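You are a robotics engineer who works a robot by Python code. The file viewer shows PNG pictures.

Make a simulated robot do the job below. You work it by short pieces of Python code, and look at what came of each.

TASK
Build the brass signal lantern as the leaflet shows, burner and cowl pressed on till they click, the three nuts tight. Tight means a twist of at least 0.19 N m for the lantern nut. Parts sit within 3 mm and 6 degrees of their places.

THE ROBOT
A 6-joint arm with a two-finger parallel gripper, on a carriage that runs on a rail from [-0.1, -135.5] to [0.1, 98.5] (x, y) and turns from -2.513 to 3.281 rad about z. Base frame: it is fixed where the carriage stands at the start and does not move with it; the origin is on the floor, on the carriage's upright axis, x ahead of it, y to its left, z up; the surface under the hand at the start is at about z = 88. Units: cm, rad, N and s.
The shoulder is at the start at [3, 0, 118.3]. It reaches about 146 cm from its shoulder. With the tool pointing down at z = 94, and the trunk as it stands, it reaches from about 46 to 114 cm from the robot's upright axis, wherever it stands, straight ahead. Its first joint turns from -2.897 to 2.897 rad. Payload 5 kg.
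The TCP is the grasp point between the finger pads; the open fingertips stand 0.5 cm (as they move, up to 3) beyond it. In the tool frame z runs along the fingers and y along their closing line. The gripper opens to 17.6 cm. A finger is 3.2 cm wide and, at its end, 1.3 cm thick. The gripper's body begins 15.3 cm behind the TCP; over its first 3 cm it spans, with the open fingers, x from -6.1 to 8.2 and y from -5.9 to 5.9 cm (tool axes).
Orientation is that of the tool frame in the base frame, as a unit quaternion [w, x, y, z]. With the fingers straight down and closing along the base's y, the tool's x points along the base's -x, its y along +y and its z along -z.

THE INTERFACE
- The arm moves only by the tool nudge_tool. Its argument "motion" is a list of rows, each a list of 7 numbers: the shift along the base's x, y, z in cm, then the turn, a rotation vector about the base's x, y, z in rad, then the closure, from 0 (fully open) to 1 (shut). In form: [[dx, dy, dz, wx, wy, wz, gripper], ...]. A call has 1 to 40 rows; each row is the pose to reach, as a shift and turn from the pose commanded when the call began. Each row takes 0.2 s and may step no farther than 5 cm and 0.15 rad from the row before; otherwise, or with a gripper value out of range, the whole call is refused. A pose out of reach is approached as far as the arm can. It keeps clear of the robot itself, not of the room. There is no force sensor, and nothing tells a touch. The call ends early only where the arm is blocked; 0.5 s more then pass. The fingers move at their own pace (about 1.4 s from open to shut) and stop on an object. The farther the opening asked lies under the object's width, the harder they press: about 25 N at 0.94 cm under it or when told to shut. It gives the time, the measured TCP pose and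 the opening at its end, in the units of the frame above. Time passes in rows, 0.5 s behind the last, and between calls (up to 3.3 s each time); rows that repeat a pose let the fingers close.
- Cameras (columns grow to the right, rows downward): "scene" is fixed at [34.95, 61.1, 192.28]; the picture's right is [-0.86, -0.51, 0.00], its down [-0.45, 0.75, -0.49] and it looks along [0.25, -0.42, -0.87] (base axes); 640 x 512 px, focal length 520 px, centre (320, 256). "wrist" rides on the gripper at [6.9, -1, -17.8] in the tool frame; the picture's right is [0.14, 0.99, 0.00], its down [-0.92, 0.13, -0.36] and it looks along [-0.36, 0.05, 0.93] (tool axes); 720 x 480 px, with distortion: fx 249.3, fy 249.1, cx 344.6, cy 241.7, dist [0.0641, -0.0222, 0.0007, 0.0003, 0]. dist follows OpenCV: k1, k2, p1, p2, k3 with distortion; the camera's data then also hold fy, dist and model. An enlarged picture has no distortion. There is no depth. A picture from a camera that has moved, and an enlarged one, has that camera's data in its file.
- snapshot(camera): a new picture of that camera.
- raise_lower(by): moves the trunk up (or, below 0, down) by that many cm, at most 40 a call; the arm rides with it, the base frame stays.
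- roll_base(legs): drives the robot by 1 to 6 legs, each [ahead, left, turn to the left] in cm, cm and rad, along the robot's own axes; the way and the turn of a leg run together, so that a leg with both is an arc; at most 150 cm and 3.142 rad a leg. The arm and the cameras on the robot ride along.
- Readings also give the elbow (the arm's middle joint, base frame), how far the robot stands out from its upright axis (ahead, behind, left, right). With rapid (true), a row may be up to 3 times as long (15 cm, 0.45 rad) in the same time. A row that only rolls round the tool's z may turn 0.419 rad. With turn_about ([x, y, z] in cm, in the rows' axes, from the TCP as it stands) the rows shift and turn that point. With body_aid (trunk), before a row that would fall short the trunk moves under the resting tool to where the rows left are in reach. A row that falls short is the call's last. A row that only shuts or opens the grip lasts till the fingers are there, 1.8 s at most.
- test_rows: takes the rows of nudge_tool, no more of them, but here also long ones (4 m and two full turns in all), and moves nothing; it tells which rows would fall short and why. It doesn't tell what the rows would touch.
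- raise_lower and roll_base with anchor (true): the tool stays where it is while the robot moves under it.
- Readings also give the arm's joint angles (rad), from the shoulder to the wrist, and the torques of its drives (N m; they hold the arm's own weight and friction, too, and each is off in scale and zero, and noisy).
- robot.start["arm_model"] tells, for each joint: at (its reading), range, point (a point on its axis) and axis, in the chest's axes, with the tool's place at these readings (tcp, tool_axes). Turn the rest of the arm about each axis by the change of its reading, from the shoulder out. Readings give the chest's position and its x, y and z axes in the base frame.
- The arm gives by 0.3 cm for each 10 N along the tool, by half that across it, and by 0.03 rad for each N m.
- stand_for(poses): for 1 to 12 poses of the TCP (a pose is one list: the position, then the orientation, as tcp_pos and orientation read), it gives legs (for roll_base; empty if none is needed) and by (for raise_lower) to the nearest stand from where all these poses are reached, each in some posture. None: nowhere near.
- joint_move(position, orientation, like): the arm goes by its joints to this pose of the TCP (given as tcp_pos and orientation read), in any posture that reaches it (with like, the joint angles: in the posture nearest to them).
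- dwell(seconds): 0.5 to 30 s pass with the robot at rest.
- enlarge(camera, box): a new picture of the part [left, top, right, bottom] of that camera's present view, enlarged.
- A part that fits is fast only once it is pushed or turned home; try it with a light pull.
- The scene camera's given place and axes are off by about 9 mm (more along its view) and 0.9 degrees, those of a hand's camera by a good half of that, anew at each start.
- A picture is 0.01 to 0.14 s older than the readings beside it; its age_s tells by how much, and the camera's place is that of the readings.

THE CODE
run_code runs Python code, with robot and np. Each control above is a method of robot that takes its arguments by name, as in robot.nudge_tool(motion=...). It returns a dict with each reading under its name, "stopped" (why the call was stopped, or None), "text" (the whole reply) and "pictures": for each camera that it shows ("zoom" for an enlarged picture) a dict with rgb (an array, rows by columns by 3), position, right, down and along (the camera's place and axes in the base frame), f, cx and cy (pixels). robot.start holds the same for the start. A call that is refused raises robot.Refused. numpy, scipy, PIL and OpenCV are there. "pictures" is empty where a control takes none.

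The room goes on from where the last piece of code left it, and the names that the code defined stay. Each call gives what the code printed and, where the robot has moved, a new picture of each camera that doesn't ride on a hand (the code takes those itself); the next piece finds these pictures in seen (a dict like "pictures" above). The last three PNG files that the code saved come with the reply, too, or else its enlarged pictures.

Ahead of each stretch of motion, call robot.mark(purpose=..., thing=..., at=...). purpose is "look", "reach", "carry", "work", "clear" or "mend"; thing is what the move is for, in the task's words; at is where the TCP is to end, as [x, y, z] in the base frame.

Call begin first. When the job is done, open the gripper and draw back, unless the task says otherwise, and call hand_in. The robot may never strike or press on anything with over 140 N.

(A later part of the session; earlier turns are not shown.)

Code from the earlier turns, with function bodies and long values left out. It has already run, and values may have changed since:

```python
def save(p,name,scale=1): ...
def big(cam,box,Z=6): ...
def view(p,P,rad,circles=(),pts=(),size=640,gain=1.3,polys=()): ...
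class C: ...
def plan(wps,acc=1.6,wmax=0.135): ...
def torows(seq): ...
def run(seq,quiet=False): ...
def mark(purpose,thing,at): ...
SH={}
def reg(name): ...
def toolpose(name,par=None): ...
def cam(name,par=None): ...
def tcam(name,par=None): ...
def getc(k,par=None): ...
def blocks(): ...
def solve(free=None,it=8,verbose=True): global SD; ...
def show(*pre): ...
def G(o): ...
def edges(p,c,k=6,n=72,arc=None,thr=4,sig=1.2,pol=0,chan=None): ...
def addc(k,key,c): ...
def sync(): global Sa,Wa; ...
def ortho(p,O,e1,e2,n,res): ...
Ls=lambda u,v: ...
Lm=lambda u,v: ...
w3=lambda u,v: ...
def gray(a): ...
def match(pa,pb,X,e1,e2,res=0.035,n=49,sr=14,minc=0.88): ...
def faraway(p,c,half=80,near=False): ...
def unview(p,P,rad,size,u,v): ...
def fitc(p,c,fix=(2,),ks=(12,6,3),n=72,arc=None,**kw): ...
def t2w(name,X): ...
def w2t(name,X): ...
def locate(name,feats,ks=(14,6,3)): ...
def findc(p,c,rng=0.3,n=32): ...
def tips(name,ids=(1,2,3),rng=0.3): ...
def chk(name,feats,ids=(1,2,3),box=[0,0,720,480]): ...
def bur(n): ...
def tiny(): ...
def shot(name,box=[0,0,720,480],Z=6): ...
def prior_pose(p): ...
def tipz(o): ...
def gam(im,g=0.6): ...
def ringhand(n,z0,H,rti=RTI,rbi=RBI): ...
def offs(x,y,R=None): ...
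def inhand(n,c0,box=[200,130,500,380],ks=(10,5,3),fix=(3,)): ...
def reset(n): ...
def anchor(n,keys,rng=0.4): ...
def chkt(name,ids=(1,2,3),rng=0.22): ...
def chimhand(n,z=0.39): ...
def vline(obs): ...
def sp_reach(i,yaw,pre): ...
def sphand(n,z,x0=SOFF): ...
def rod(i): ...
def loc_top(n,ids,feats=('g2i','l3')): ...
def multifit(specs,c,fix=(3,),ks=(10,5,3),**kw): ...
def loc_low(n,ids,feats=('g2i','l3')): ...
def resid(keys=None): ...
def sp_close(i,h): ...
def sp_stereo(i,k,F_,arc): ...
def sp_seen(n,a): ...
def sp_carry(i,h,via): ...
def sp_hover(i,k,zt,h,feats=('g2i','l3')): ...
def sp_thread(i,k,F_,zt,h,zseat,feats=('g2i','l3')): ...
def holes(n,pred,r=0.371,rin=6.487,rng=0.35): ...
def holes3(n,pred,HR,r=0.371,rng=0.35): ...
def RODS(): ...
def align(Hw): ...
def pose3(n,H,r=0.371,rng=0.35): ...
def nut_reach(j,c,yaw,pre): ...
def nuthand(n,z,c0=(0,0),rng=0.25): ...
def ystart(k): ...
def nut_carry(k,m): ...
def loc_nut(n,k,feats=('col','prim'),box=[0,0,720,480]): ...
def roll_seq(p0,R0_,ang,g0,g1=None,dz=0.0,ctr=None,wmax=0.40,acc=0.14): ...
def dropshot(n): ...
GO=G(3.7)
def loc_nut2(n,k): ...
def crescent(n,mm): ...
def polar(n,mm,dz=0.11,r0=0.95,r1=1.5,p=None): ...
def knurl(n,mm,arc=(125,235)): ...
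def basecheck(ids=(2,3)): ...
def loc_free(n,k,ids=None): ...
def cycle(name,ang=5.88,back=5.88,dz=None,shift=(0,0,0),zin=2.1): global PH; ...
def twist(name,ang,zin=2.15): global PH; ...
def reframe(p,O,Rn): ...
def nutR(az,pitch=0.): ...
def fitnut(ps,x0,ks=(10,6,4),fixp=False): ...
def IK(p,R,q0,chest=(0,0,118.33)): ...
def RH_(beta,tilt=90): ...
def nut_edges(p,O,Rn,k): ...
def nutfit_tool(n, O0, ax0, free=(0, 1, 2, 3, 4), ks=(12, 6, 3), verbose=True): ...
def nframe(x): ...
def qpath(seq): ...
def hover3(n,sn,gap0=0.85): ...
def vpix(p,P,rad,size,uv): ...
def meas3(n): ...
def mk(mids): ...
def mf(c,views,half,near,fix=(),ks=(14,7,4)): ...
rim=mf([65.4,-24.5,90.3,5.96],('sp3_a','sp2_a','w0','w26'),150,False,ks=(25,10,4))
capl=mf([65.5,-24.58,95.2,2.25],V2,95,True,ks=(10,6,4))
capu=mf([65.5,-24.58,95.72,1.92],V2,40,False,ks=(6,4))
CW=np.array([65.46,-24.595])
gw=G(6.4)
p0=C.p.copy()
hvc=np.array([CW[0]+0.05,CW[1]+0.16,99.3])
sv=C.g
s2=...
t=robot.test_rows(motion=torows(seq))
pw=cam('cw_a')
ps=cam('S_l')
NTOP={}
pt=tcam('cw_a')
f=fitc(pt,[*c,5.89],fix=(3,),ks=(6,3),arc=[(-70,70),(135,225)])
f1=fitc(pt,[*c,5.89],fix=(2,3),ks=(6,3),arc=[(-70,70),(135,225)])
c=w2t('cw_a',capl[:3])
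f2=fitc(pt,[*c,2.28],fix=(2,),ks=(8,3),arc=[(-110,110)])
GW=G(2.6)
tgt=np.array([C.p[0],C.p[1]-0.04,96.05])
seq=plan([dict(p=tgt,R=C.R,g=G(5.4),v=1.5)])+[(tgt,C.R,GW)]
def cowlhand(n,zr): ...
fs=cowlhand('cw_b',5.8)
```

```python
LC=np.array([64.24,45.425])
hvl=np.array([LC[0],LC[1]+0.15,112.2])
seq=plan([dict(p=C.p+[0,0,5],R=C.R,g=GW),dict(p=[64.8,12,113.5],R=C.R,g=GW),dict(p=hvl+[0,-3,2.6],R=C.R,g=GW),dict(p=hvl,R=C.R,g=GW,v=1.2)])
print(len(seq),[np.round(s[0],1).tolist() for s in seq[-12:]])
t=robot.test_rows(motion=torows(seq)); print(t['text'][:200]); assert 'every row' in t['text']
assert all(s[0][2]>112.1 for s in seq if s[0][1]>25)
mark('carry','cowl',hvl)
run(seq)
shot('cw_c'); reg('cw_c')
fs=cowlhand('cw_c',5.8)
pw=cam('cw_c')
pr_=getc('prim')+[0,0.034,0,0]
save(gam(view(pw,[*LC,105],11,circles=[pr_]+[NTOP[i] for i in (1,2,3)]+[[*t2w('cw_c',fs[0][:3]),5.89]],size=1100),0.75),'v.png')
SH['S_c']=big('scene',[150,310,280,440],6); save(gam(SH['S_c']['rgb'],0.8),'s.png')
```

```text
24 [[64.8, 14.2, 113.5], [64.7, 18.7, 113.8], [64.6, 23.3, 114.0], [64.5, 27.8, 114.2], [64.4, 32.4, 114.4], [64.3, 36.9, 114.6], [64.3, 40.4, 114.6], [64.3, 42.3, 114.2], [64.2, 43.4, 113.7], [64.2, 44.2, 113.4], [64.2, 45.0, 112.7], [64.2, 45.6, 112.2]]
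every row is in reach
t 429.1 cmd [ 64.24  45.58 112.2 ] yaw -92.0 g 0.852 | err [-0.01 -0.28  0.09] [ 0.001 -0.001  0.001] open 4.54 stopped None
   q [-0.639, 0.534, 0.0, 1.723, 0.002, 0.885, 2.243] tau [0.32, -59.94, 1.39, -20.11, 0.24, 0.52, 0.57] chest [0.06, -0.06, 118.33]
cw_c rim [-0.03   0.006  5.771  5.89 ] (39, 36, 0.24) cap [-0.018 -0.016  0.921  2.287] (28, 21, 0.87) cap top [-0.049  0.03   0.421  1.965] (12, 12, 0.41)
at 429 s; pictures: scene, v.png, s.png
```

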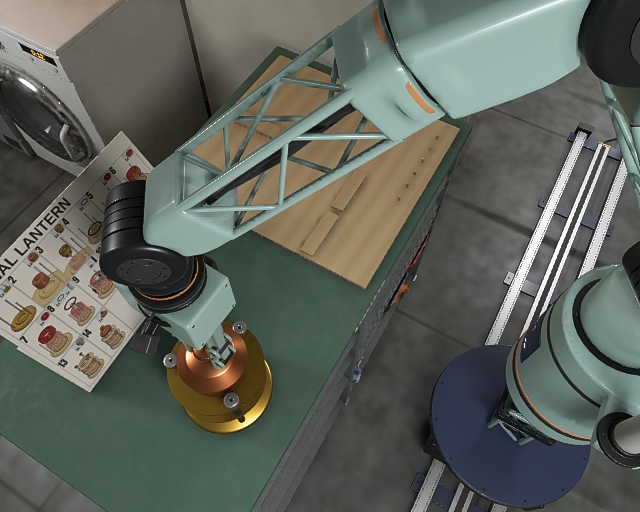

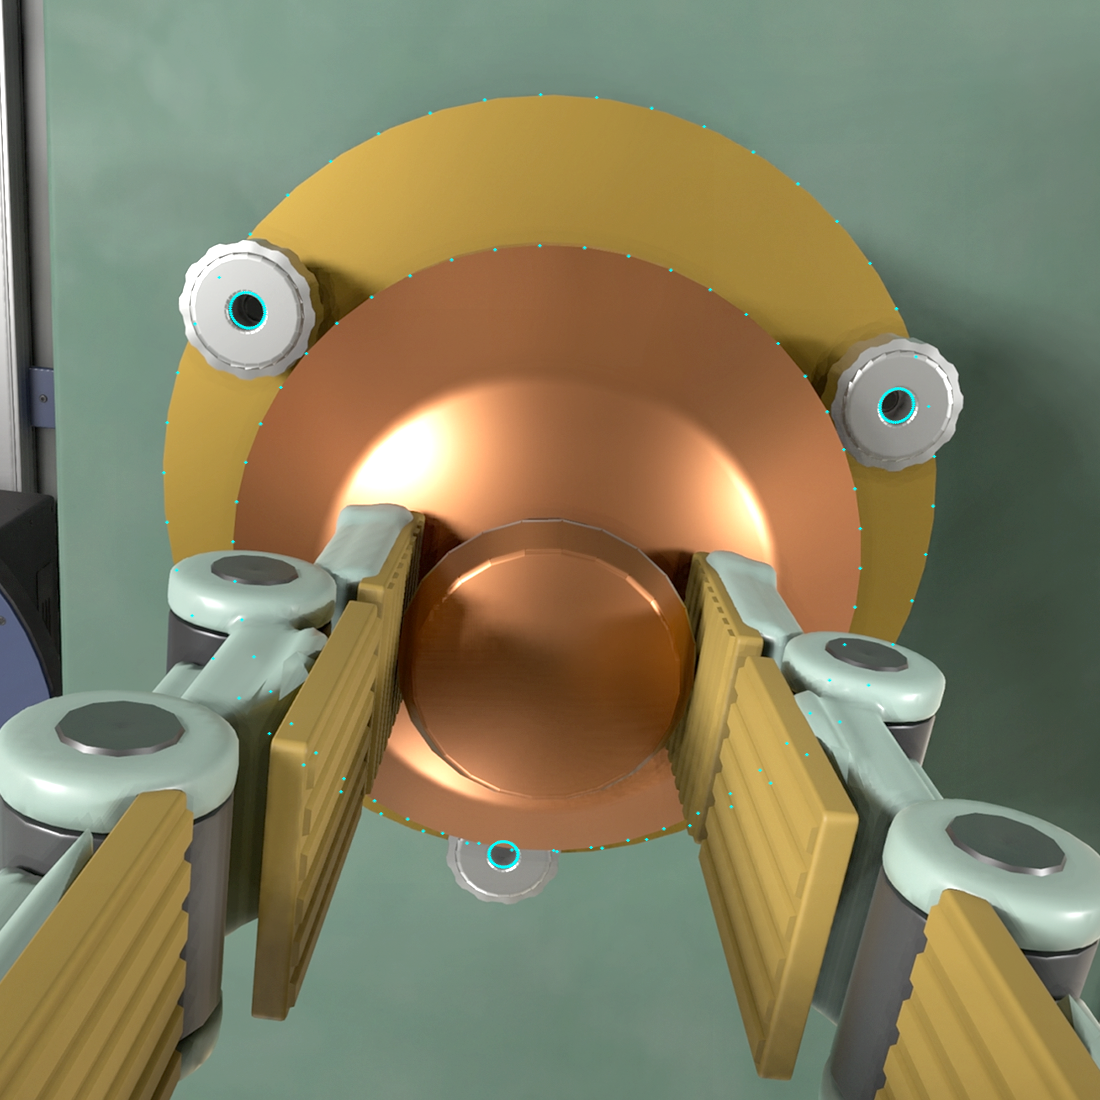

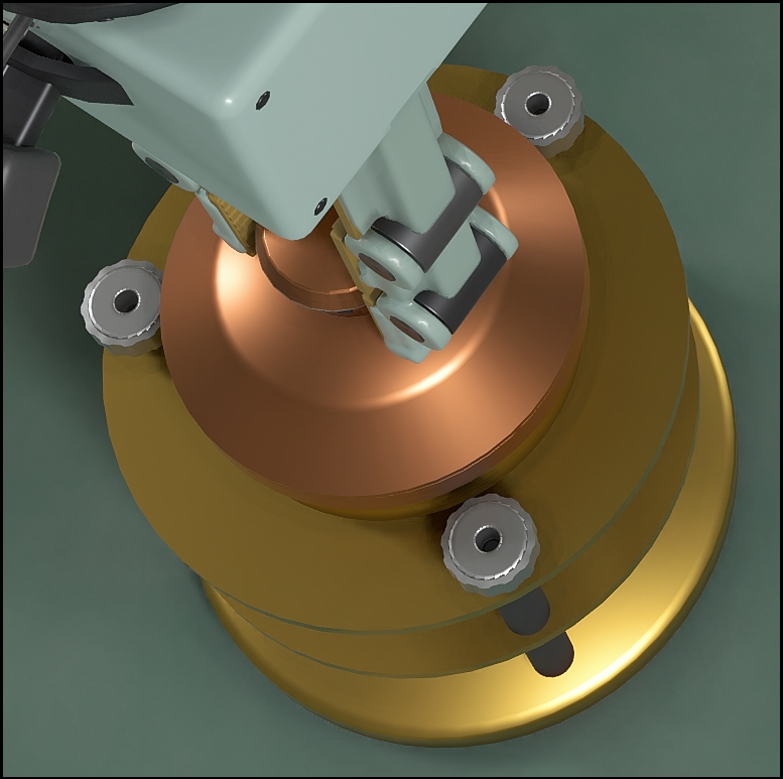

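```python
def cowlmeas(n,zr=5.775,scene=True,pic=True):
    if n not in SH: shot(n); reg(n)
    pw=cam(n); t,R=toolpose(n)
    az=np.degrees(np.arctan2(*R.apply([1,0,0])[[1,0]]))
    c=t+R.apply([-0.03,0,zr])
    fr=fitc(pw,[*c,5.89],fix=(3,),ks=(12,5,3),arc=[(az-45,az+45),(az+70,az+80),(az-80,az-70),(az+150,az+165),(az+195,az+210)]); q1=fitc.q
    fp=fitc(pw,pr_,fix=(3,),ks=(14,5,3),arc=[(az-48,az+48),(az+72,az+92),(az-92,az-72)]); q2=fitc.q
    off=[]
    for i in (2,3):
        cc=np.array(NTOP[i])+[*(fp-pr_)[:3],0]; cc[3]=0.345
        cc=findc(pw,cc,0.2); f=fitc(pw,cc,fix=(2,),ks=(3,2)); off.append(f[:2]-NTOP[i][:2])
    print(n,'plate seen off by',(fp-pr_)[:3].round(3),q2,'nuts',np.round(off,3).tolist())
    rel=fr[:3]-fp[:3]
    print('  cowl rim - plate',rel.round(3),q1,'-> skirt over plate',round(rel[2]-1.45,3),'| rim in tool',w2t(n,fr[:3]).round(3),'| tool-cmd',(t-(fp-pr_)[:3]-C.p).round(3))
    out=dict(rel=rel,fr=fr,fp=fp)
    if scene:
        sn='S_'+n; SH[sn]=big('scene',[150,310,280,440],6); ps=cam(sn)
        c=[pr_[0]+rel[0],pr_[1]+rel[1],pr_[2]+rel[2],5.89]
        fs=fitc(ps,c,fix=(2,3),ks=(4,2),arc=[(45,100),(200,255),(285,300),(-5,15)]); q3=fitc.q
        f2=fitc(ps,pr_,fix=(2,3),ks=(3,2),arc=[(50,130),(170,250)])
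        print('  scene: cowl - plate',(fs-f2)[:2].round(3),q3,'plate moved',(f2-pr_)[:2].round(3))
        out['fs']=fs
        if pic: save(gam(view(ps,[*LC,103.5],10,circles=[fs,f2],size=900),0.8),'s.png')
    if pic: save(gam(view(pw,[*LC,104],11,circles=[fr,fp],size=900),0.75),'v.png')
    return out
o=cowlmeas('cw_c')
```

```text
cw_c plate seen off by [ 0.009 -0.019  0.059] (27, 26, 0.17) nuts [[0.013, -0.027], [-0.01, -0.035]]
  cowl rim - plate [-0.06  -0.02   4.447] (30, 24, 0.26) -> skirt over plate 2.997 | rim in tool [-0.029  0.006  5.778] | tool-cmd [-0.064 -0.152  0.101]
  scene: cowl - plate [-0.073 -0.005] (27, 25, 0.28) plate moved [ 0.008 -0.002]
at 429 s; pictures: s.png, v.png
```

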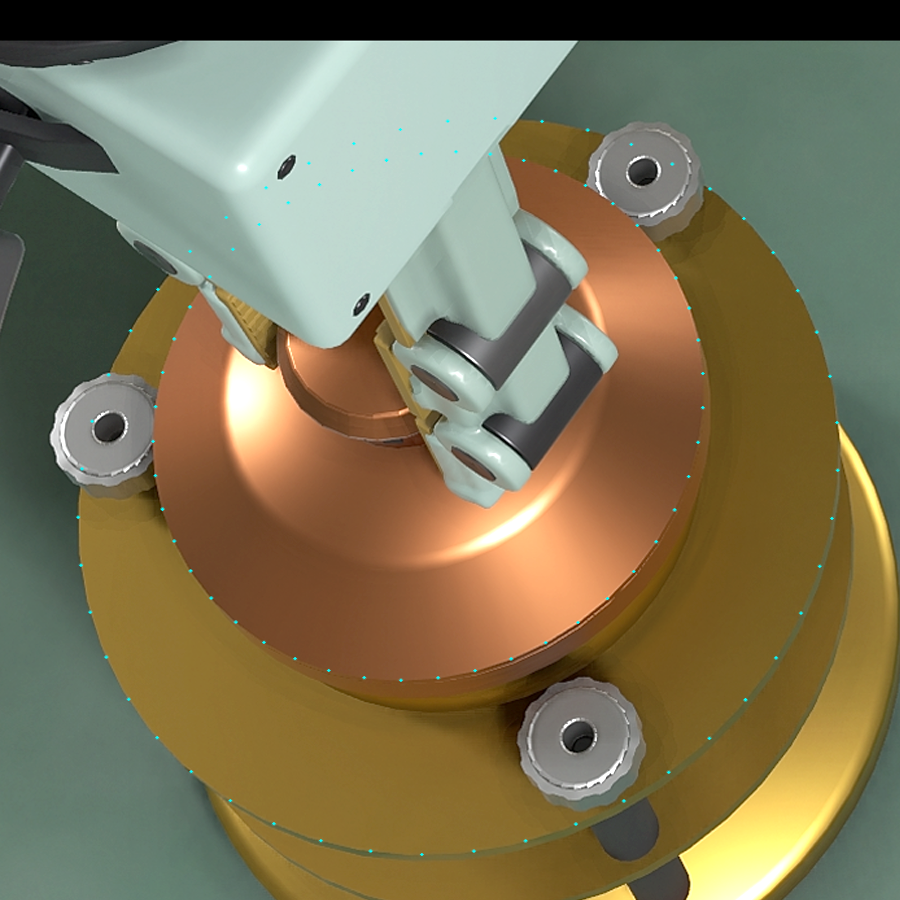

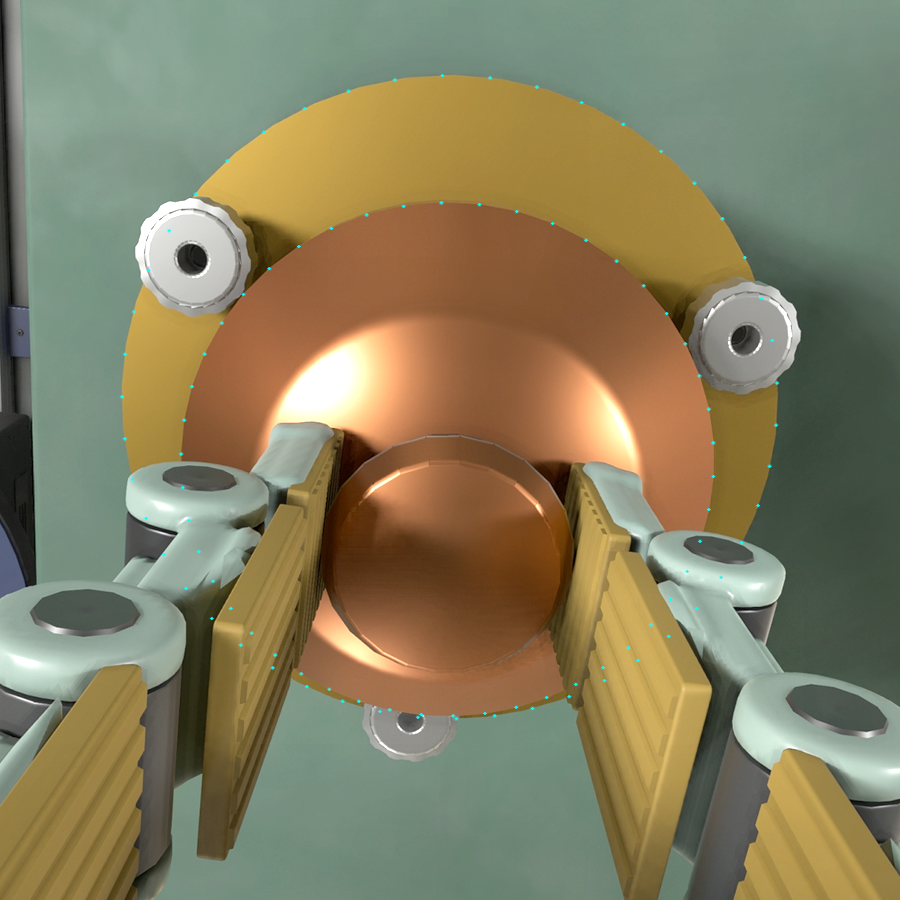

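```python
tgt=C.p+[0.05,0.01,-1.62]
mark('carry','cowl',tgt)
p0=C.p.copy()
run([(p0+d,C.R,GW) for d in ([0.05,0.01,-0.3],[0.05,0.01,-0.75],[0.05,0.01,-1.15],[0.05,0.01,-1.45],[0.05,0.01,-1.62])])
o=cowlmeas('cw_d')
```

```text
t 430.4 cmd [ 64.29  45.58 110.58] yaw -92.0 g 0.852 | err [ 0.03 -0.26 -0.12] [0.001 0.001 0.001] open 4.54 stopped None
   q [-0.637, 0.55, 0.0, 1.737, 0.002, 0.855, 2.241] tau [1.53, -60.76, 1.02, -19.31, 0.39, 0.37, 0.47] chest [0.07, -0.04, 118.33]
cw_d plate seen off by [ 0.062 -0.083 -0.035] (25, 25, 0.2) nuts [[0.066, -0.08], [0.046, -0.093]]
  cowl rim - plate [ 0.048 -0.014  2.738] (29, 27, 0.31) -> skirt over plate 1.288 | rim in tool [-0.03   0.005  5.784] | tool-cmd [-0.002 -0.157  0.019]
  scene: cowl - plate [ 0.037 -0.017] (25, 24, 0.17) plate moved [ 0.008 -0.002]
at 430 s; pictures: scene, s.png, v.png
```

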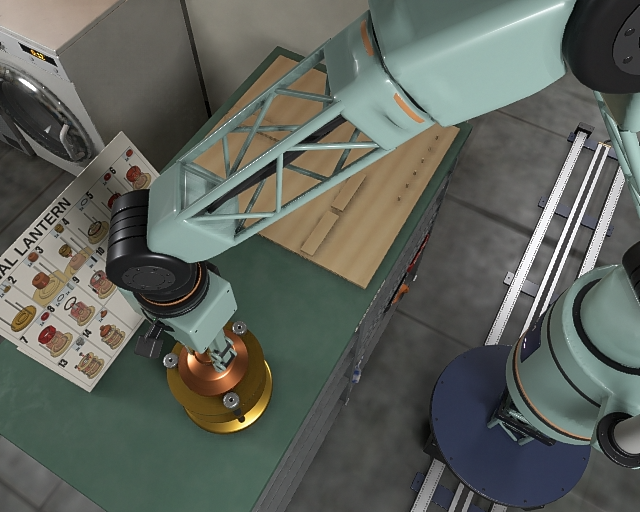

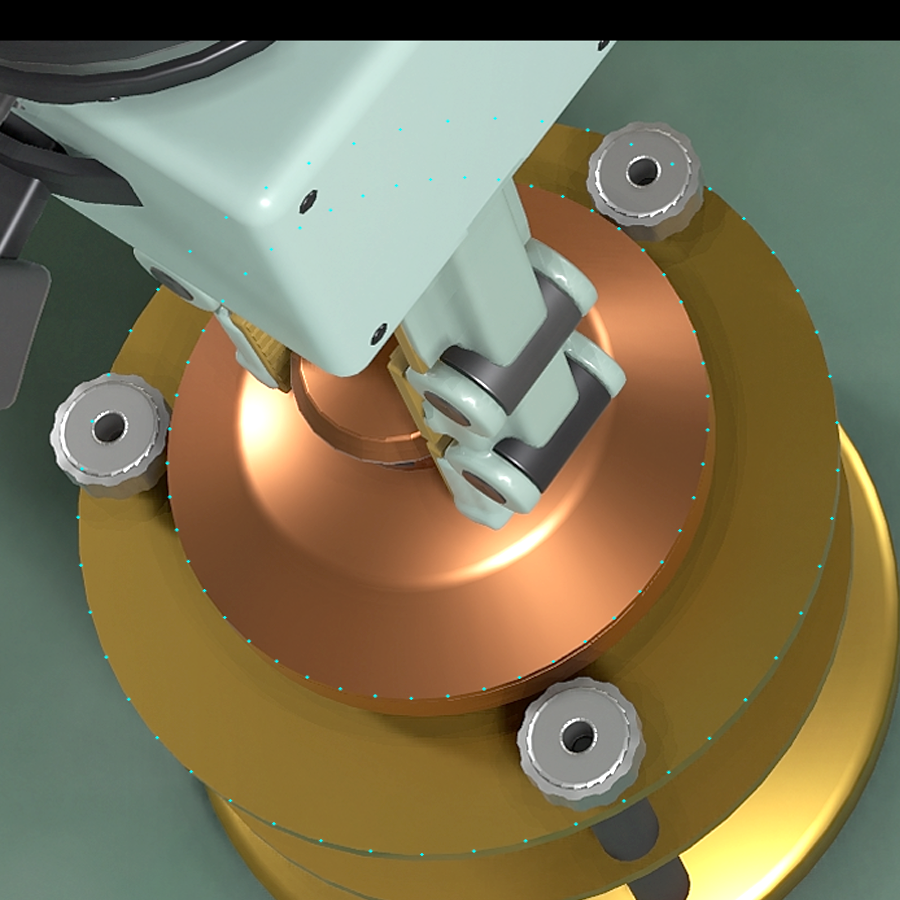

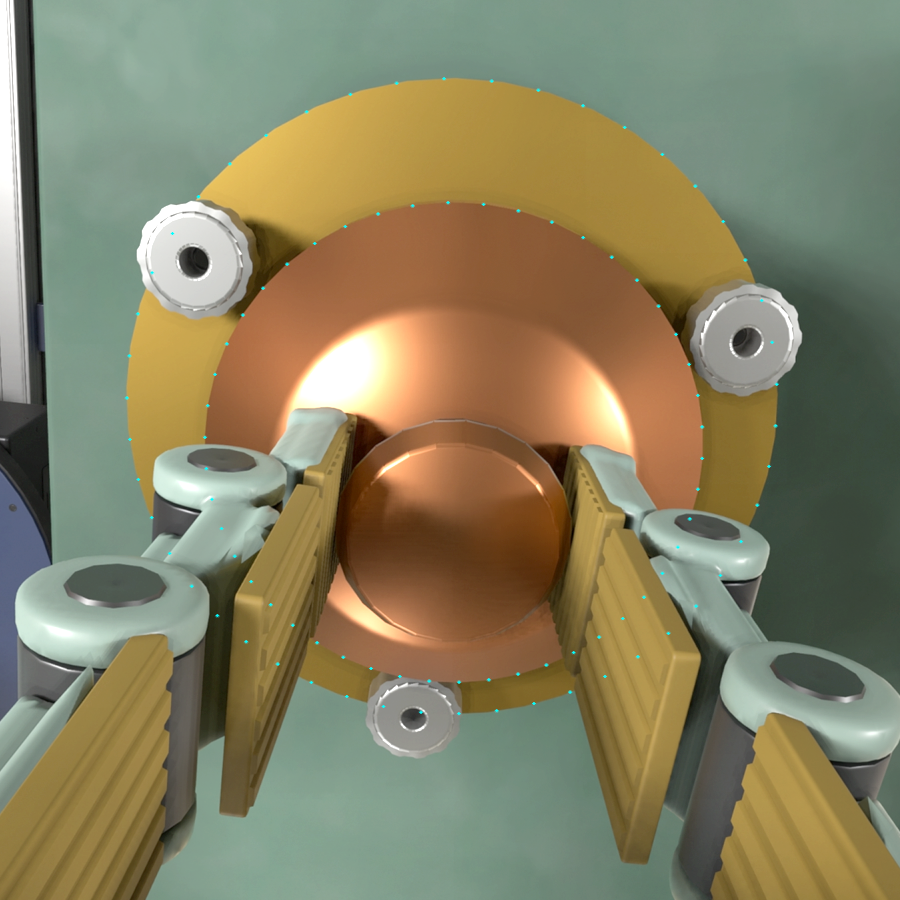

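```python
p0=C.p.copy()
mark('carry','cowl',p0+[-0.03,0.01,-1.2])
run([(p0+d,C.R,GW) for d in ([-0.03,0.01,-0.1],[-0.03,0.01,-0.3],[-0.03,0.01,-0.55],[-0.03,0.01,-0.8],[-0.03,0.01,-1.05],[-0.03,0.01,-1.2])])
o=cowlmeas('cw_e')
```

```text
t 431.8 cmd [ 64.26  45.59 109.38] yaw -92.0 g 0.852 | err [ 0.01 -0.05  0.14] [0.001 0.001 0.001] open 4.54 stopped None
   q [-0.637, 0.56, 0.0, 1.744, 0.003, 0.838, 2.241] tau [1.61, -60.96, 1.36, -19.53, 0.44, 0.37, 0.45] chest [0.07, -0.05, 118.33]
cw_e plate seen off by [ 0.036 -0.082 -0.036] (26, 26, 0.24) nuts [[0.044, -0.085], [0.023, -0.088]]
  cowl rim - plate [0.044 0.007 1.72 ] (29, 27, 0.25) -> skirt over plate 0.27 | rim in tool [-0.039 -0.001  5.778] | tool-cmd [ 0.036 -0.137  0.194]
  scene: cowl - plate [0.03  0.005] (25, 25, 0.17) plate moved [ 0.008 -0.002]
at 432 s; pictures: scene, s.png, v.png
```

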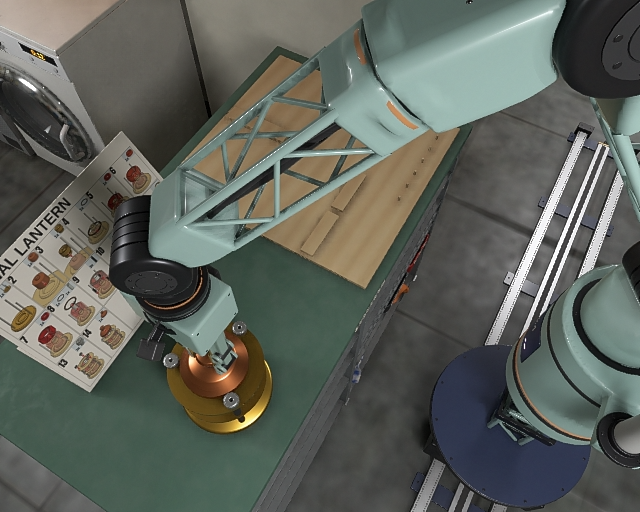

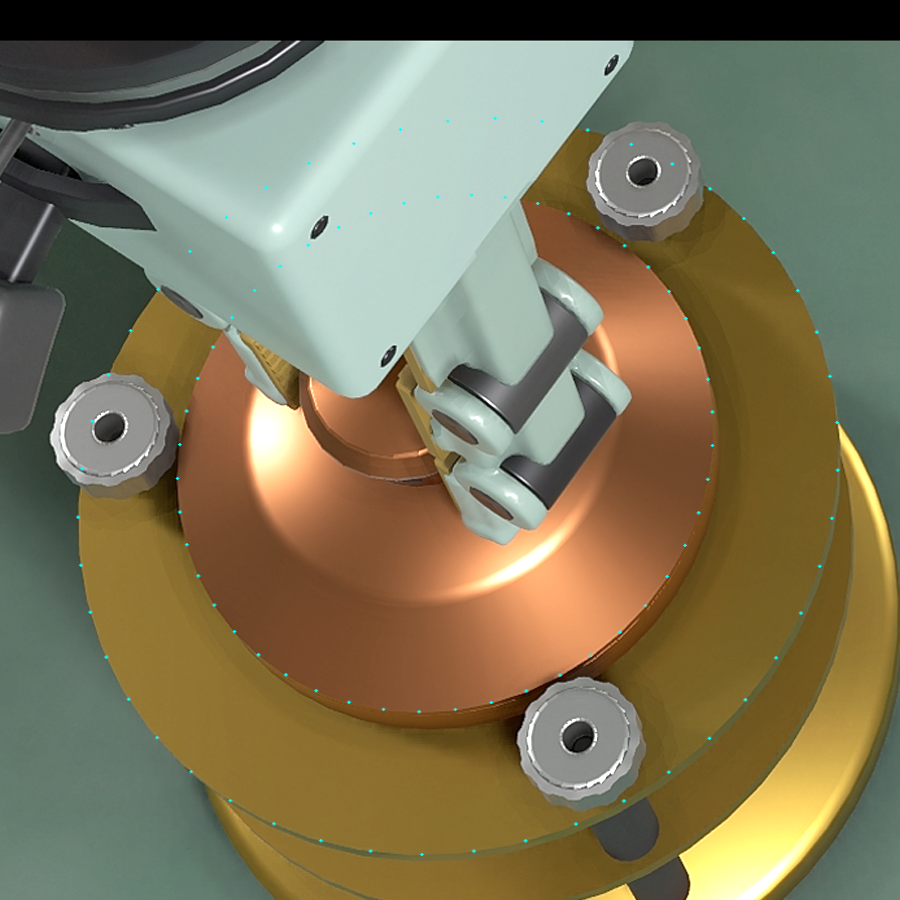

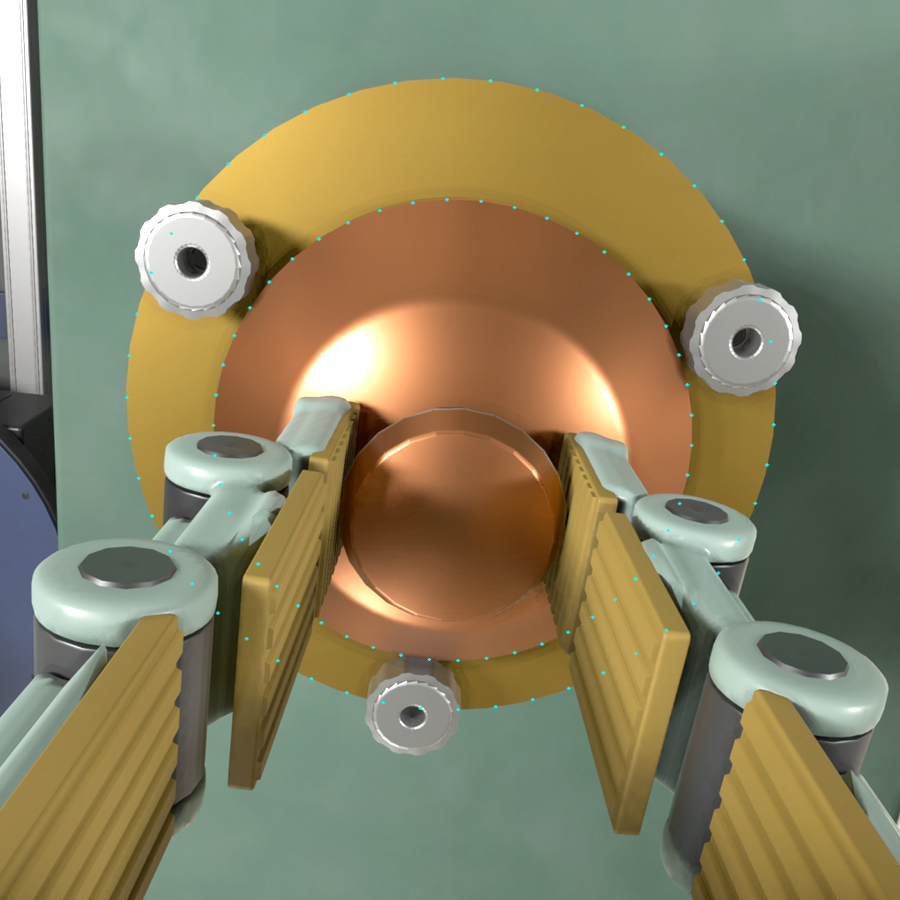

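```python
p0=C.p.copy(); TAU0=np.array([-60.9,-19.5])
mark('work','cowl',p0+[-0.02,0,-1.25])
r=run([(p0+d,C.R,GW) for d in ([-0.02,0,-0.2],[-0.02,0,-0.45],[-0.02,0,-0.7],[-0.02,0,-0.95],[-0.02,0,-1.15],[-0.02,0,-1.25])])
print('force up on the hand, N ~',round((r['joint torques'][1]-TAU0[0])/0.76,1))
o=cowlmeas('cw_f',zr=5.7)
```

```text
t 433.3 cmd [ 64.24  45.59 108.13] yaw -92.0 g 0.852 | err [-0.06 -0.19  1.1 ] [ 0.003 -0.    -0.002] open 4.48 stopped None
   q [-0.637, 0.562, 0.0, 1.749, 0.003, 0.829, 2.243] tau [0.84, -45.25, 1.01, -11.18, 0.18, 0.0, 0.56] chest [-0.18, -0.05, 118.37]
force up on the hand, N ~ 20.6
cw_f plate seen off by [-0.076 -0.031  0.007] (26, 26, 0.21) nuts [[-0.062, -0.039], [-0.08, -0.029]]
  cowl rim - plate [-0.002  0.011  1.553] (30, 28, 0.31) -> skirt over plate 0.103 | rim in tool [-0.04  -0.022  5.613] | tool-cmd [ 0.017 -0.141  1.112]
  scene: cowl - plate [-0.013  0.004] (24, 24, 0.13) plate moved [ 0.008 -0.001]
at 433 s; pictures: scene, s.png, v.png
```

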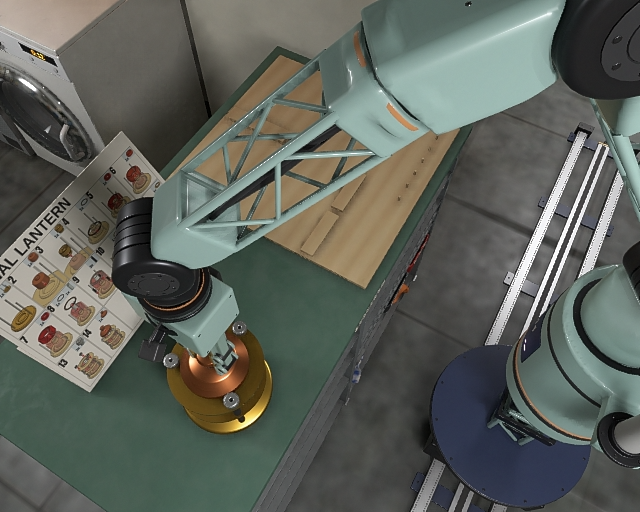

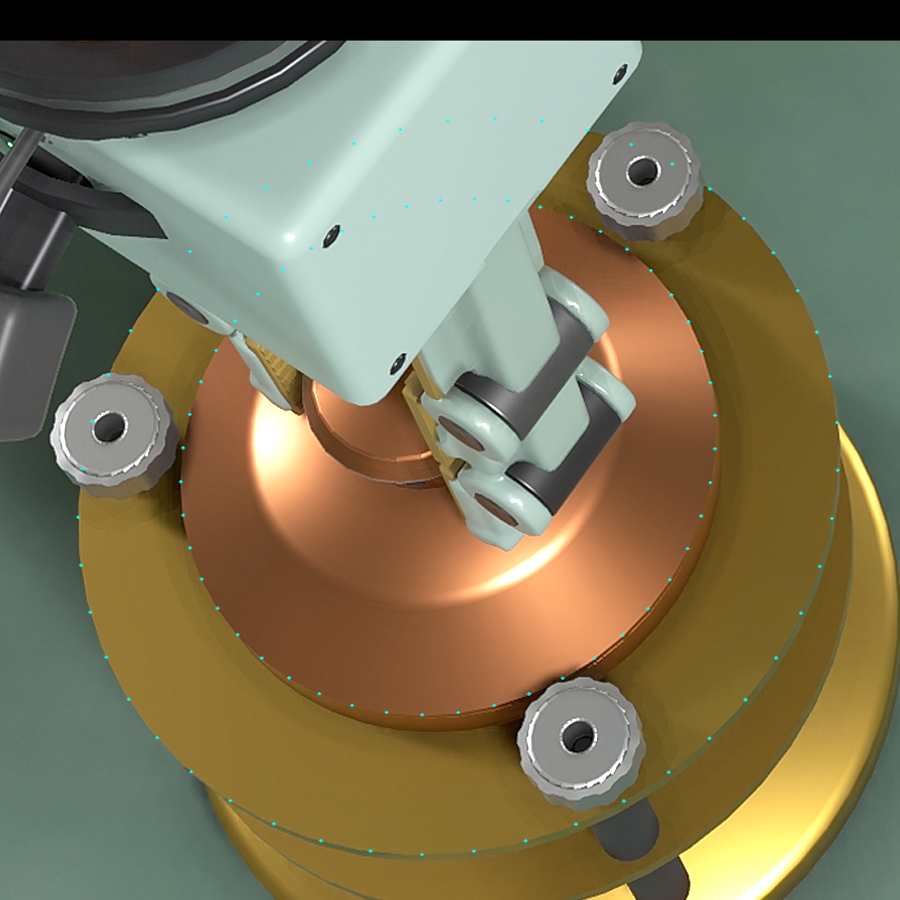

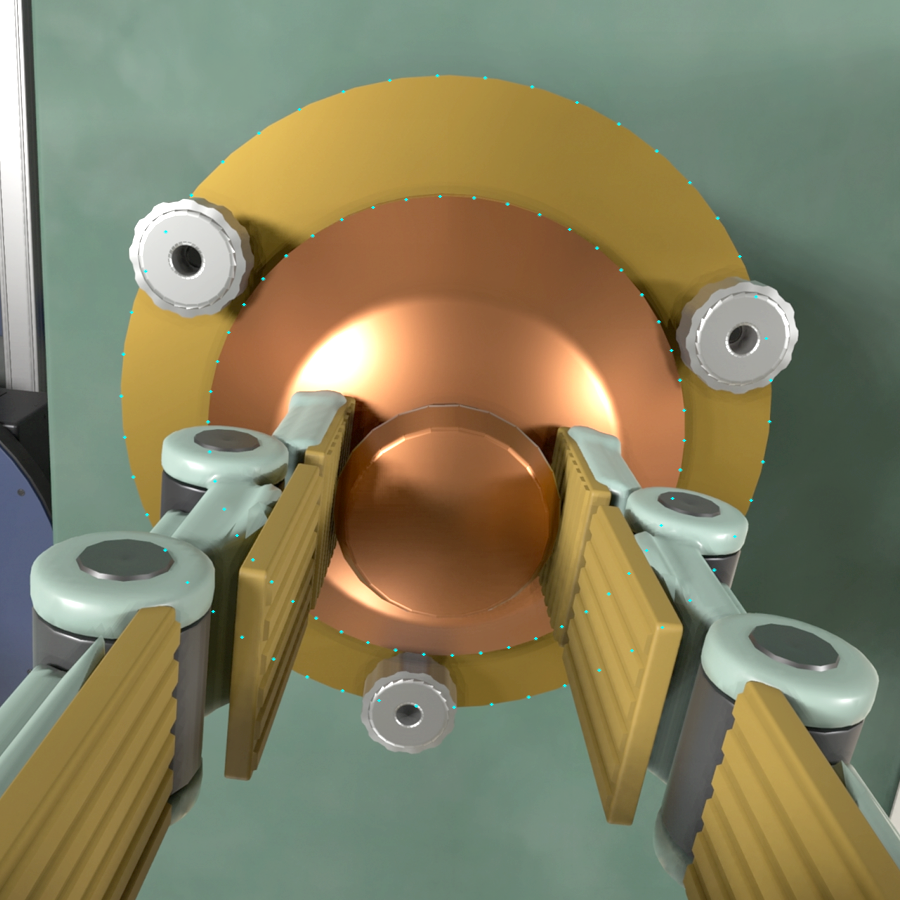

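```python
p0=C.p.copy()
mark('work','cowl',[p0[0],p0[1],109.55])
zs=[107.85,107.65,107.65,108.1,108.7,109.1,109.35,109.55]
r=run([(np.array([p0[0],p0[1],z]),C.R,GW) for z in zs])
print('force up on the hand, N ~',round((r['joint torques'][1]-TAU0[0])/0.76,1),round((r['joint torques'][3]-TAU0[1])/0.38,1))
o=cowlmeas('cw_g',zr=5.7)
```

```text
t 435.4 cmd [ 64.24  45.59 109.55] yaw -92.0 g 0.852 | err [ 0.09 -0.3  -0.01] [ 0.006  0.003 -0.002] open 4.48 stopped None
   q [-0.635, 0.557, 0.0, 1.745, 0.009, 0.84, 2.236] tau [-0.04, -61.38, 1.17, -18.97, 0.0, 0.58, 0.46] chest [-0.01, 0.0, 118.23]
force up on the hand, N ~ -0.6 1.4
cw_g plate seen off by [ 0.021 -0.041 -0.1  ] (26, 25, 0.21) nuts [[0.037, -0.05], [0.019, -0.035]]
  cowl rim - plate [ 0.03  -0.071  2.074] (30, 28, 0.21) -> skirt over plate 0.624 | rim in tool [-0.037 -0.02   5.574] | tool-cmd [ 0.069 -0.237  0.174]
  scene: cowl - plate [ 0.02 -0.08] (24, 23, 0.14) plate moved [ 0.008 -0.002]
at 435 s; pictures: scene, s.png, v.png
```

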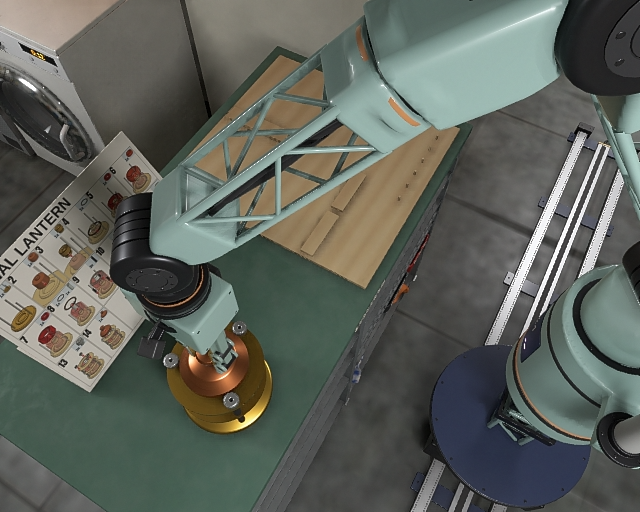

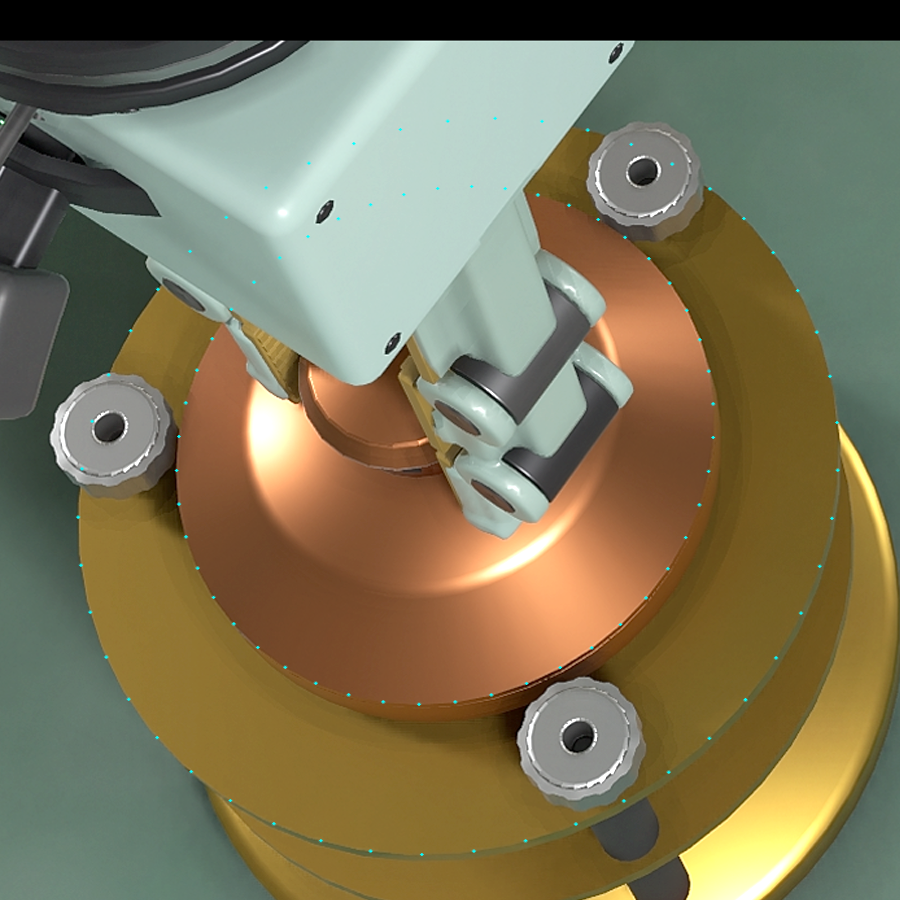

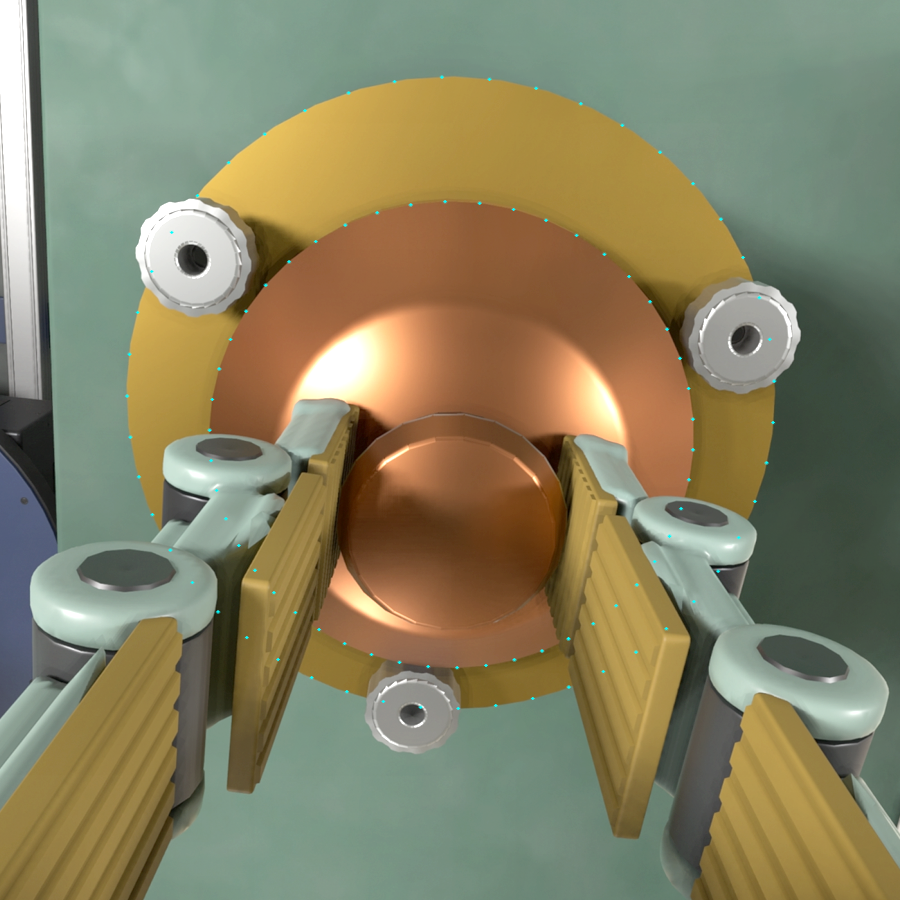

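```python
xy=np.array([64.245,45.59])
mark('work','cowl',[*xy,109.4])
zs=[110.0,110.8,111.6,112.1,112.2,111.9,111.3,110.8,110.45,110.2,109.95,109.65,109.4]
r=run([(np.array([*xy,z]),C.R,GW) for z in zs])
print('force up on the hand, N ~',round((r['joint torques'][1]-TAU0[0])/0.76,1),round((r['joint torques'][3]-TAU0[1])/0.38,1))
o=cowlmeas('cw_h',zr=5.6)
```

```text
t 438.2 cmd [ 64.24  45.59 109.4 ] yaw -92.0 g 0.852 | err [-0.01 -0.3   0.15] [ 0.003 -0.     0.001] open 4.48 stopped None
   q [-0.637, 0.559, 0.0, 1.749, 0.003, 0.833, 2.241] tau [0.95, -61.95, 1.32, -19.16, 0.14, 0.85, 0.45] chest [-0.02, 0.01, 118.23]
force up on the hand, N ~ -1.4 0.9
cw_h plate seen off by [-0.063 -0.04  -0.043] (26, 26, 0.23) nuts [[-0.058, -0.047], [-0.083, -0.05]]
  cowl rim - plate [-0.001 -0.061  1.856] (29, 27, 0.2) -> skirt over plate 0.406 | rim in tool [-0.033 -0.017  5.568] | tool-cmd [ 0.013 -0.212  0.1  ]
  scene: cowl - plate [-0.004 -0.061] (24, 24, 0.17) plate moved [ 0.008 -0.002]
at 438 s; pictures: scene, s.png, v.png
```

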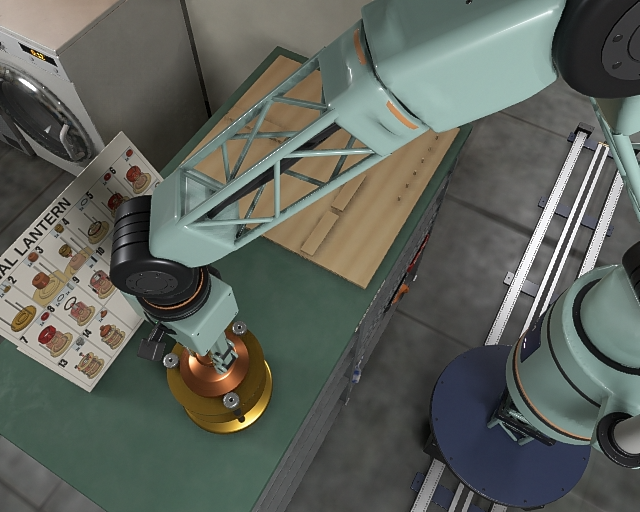

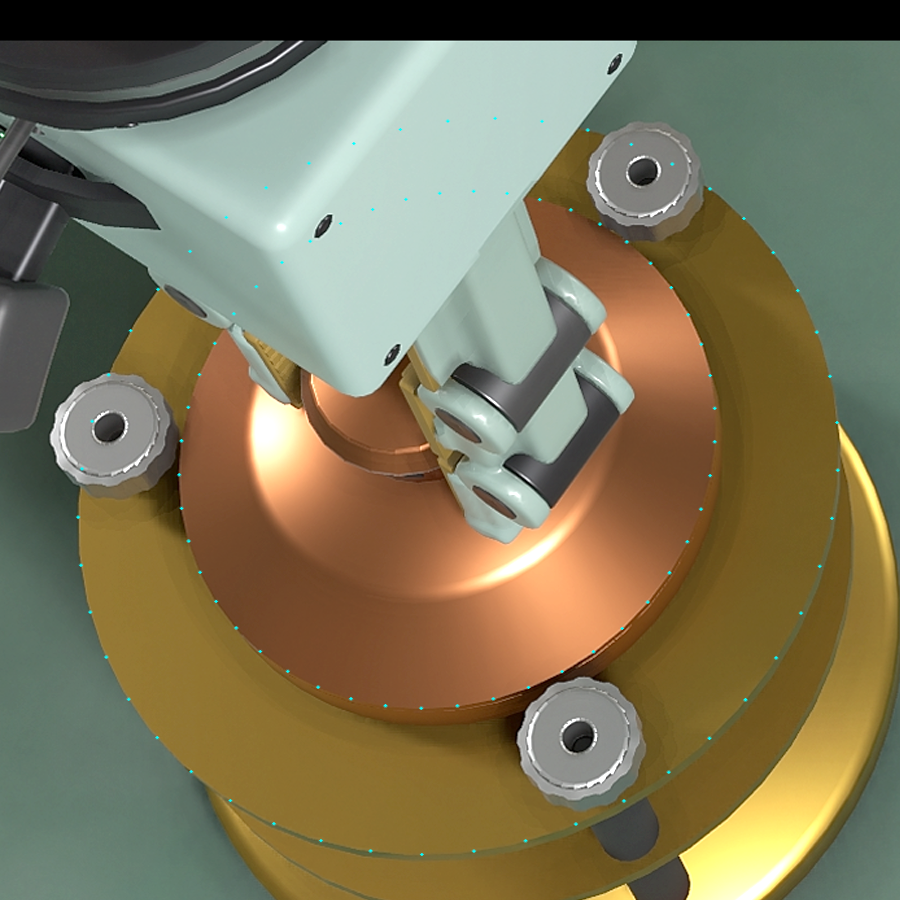

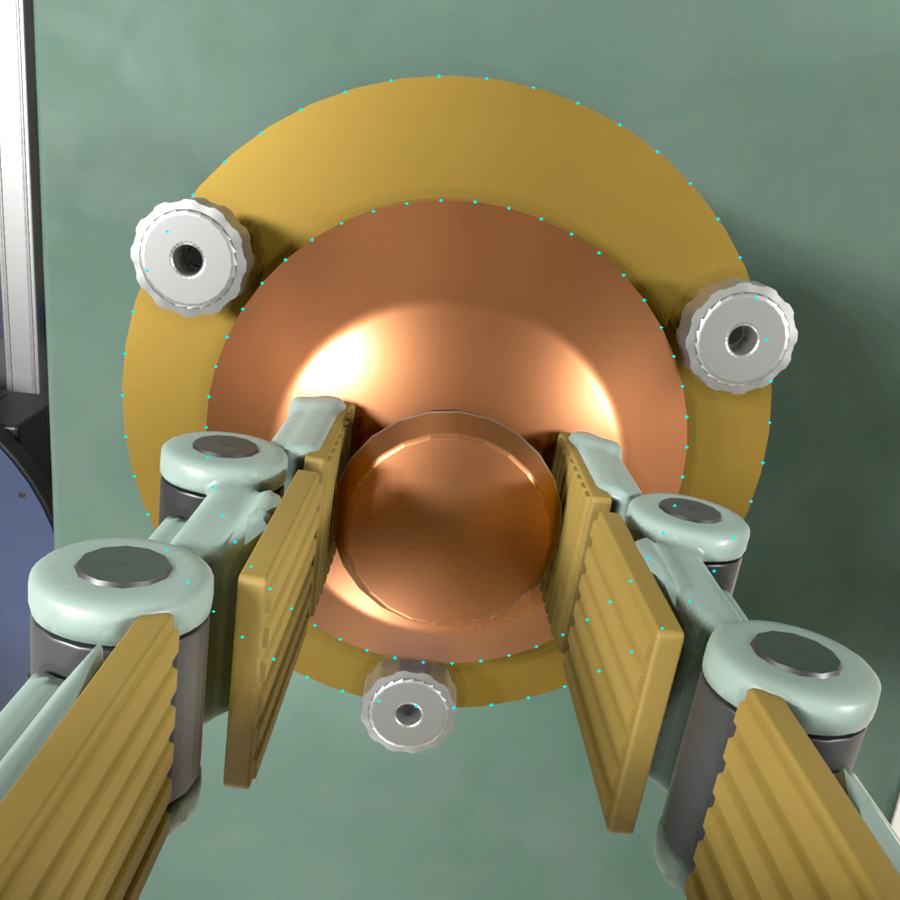

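```python
xy=np.array([64.245,45.63])
mark('work','cowl',[*xy,106.9])
zs=[109.2,108.9,108.5,108.1,107.7,107.3,107.05,106.9]
r=run([(np.array([*xy,z]),C.R,GW) for z in zs])
print('force up on the hand, N ~',round((r['joint torques'][1]-TAU0[0])/0.76,1),round((r['joint torques'][3]-TAU0[1])/0.38,1))
o=cowlmeas('cw_i',zr=5.55)
```

```text
t 440.1 cmd [ 64.24  45.63 106.9 ] yaw -92.0 g 0.852 | err [-0.01 -0.26  2.2 ] [ 0.003 -0.     0.001] open 4.53 stopped None
   q [-0.637, 0.565, 0.0, 1.745, 0.003, 0.829, 2.241] tau [0.64, -23.3, 1.3, -2.59, 0.24, -1.78, 0.49] chest [-0.22, -0.12, 118.28]
force up on the hand, N ~ 49.5 44.5
cw_i plate seen off by [ 0.007 -0.069 -0.071] (27, 26, 0.19) nuts [[0.015, -0.066], [-0.007, -0.079]]
  cowl rim - plate [-0.006  0.01   1.56 ] (30, 29, 0.32) -> skirt over plate 0.11 | rim in tool [-0.038 -0.022  5.539] | tool-cmd [ 0.008 -0.179  2.275]
  scene: cowl - plate [-0.016  0.006] (24, 24, 0.15) plate moved [ 0.007 -0.001]
at 440 s; pictures: scene, s.png, v.png
```

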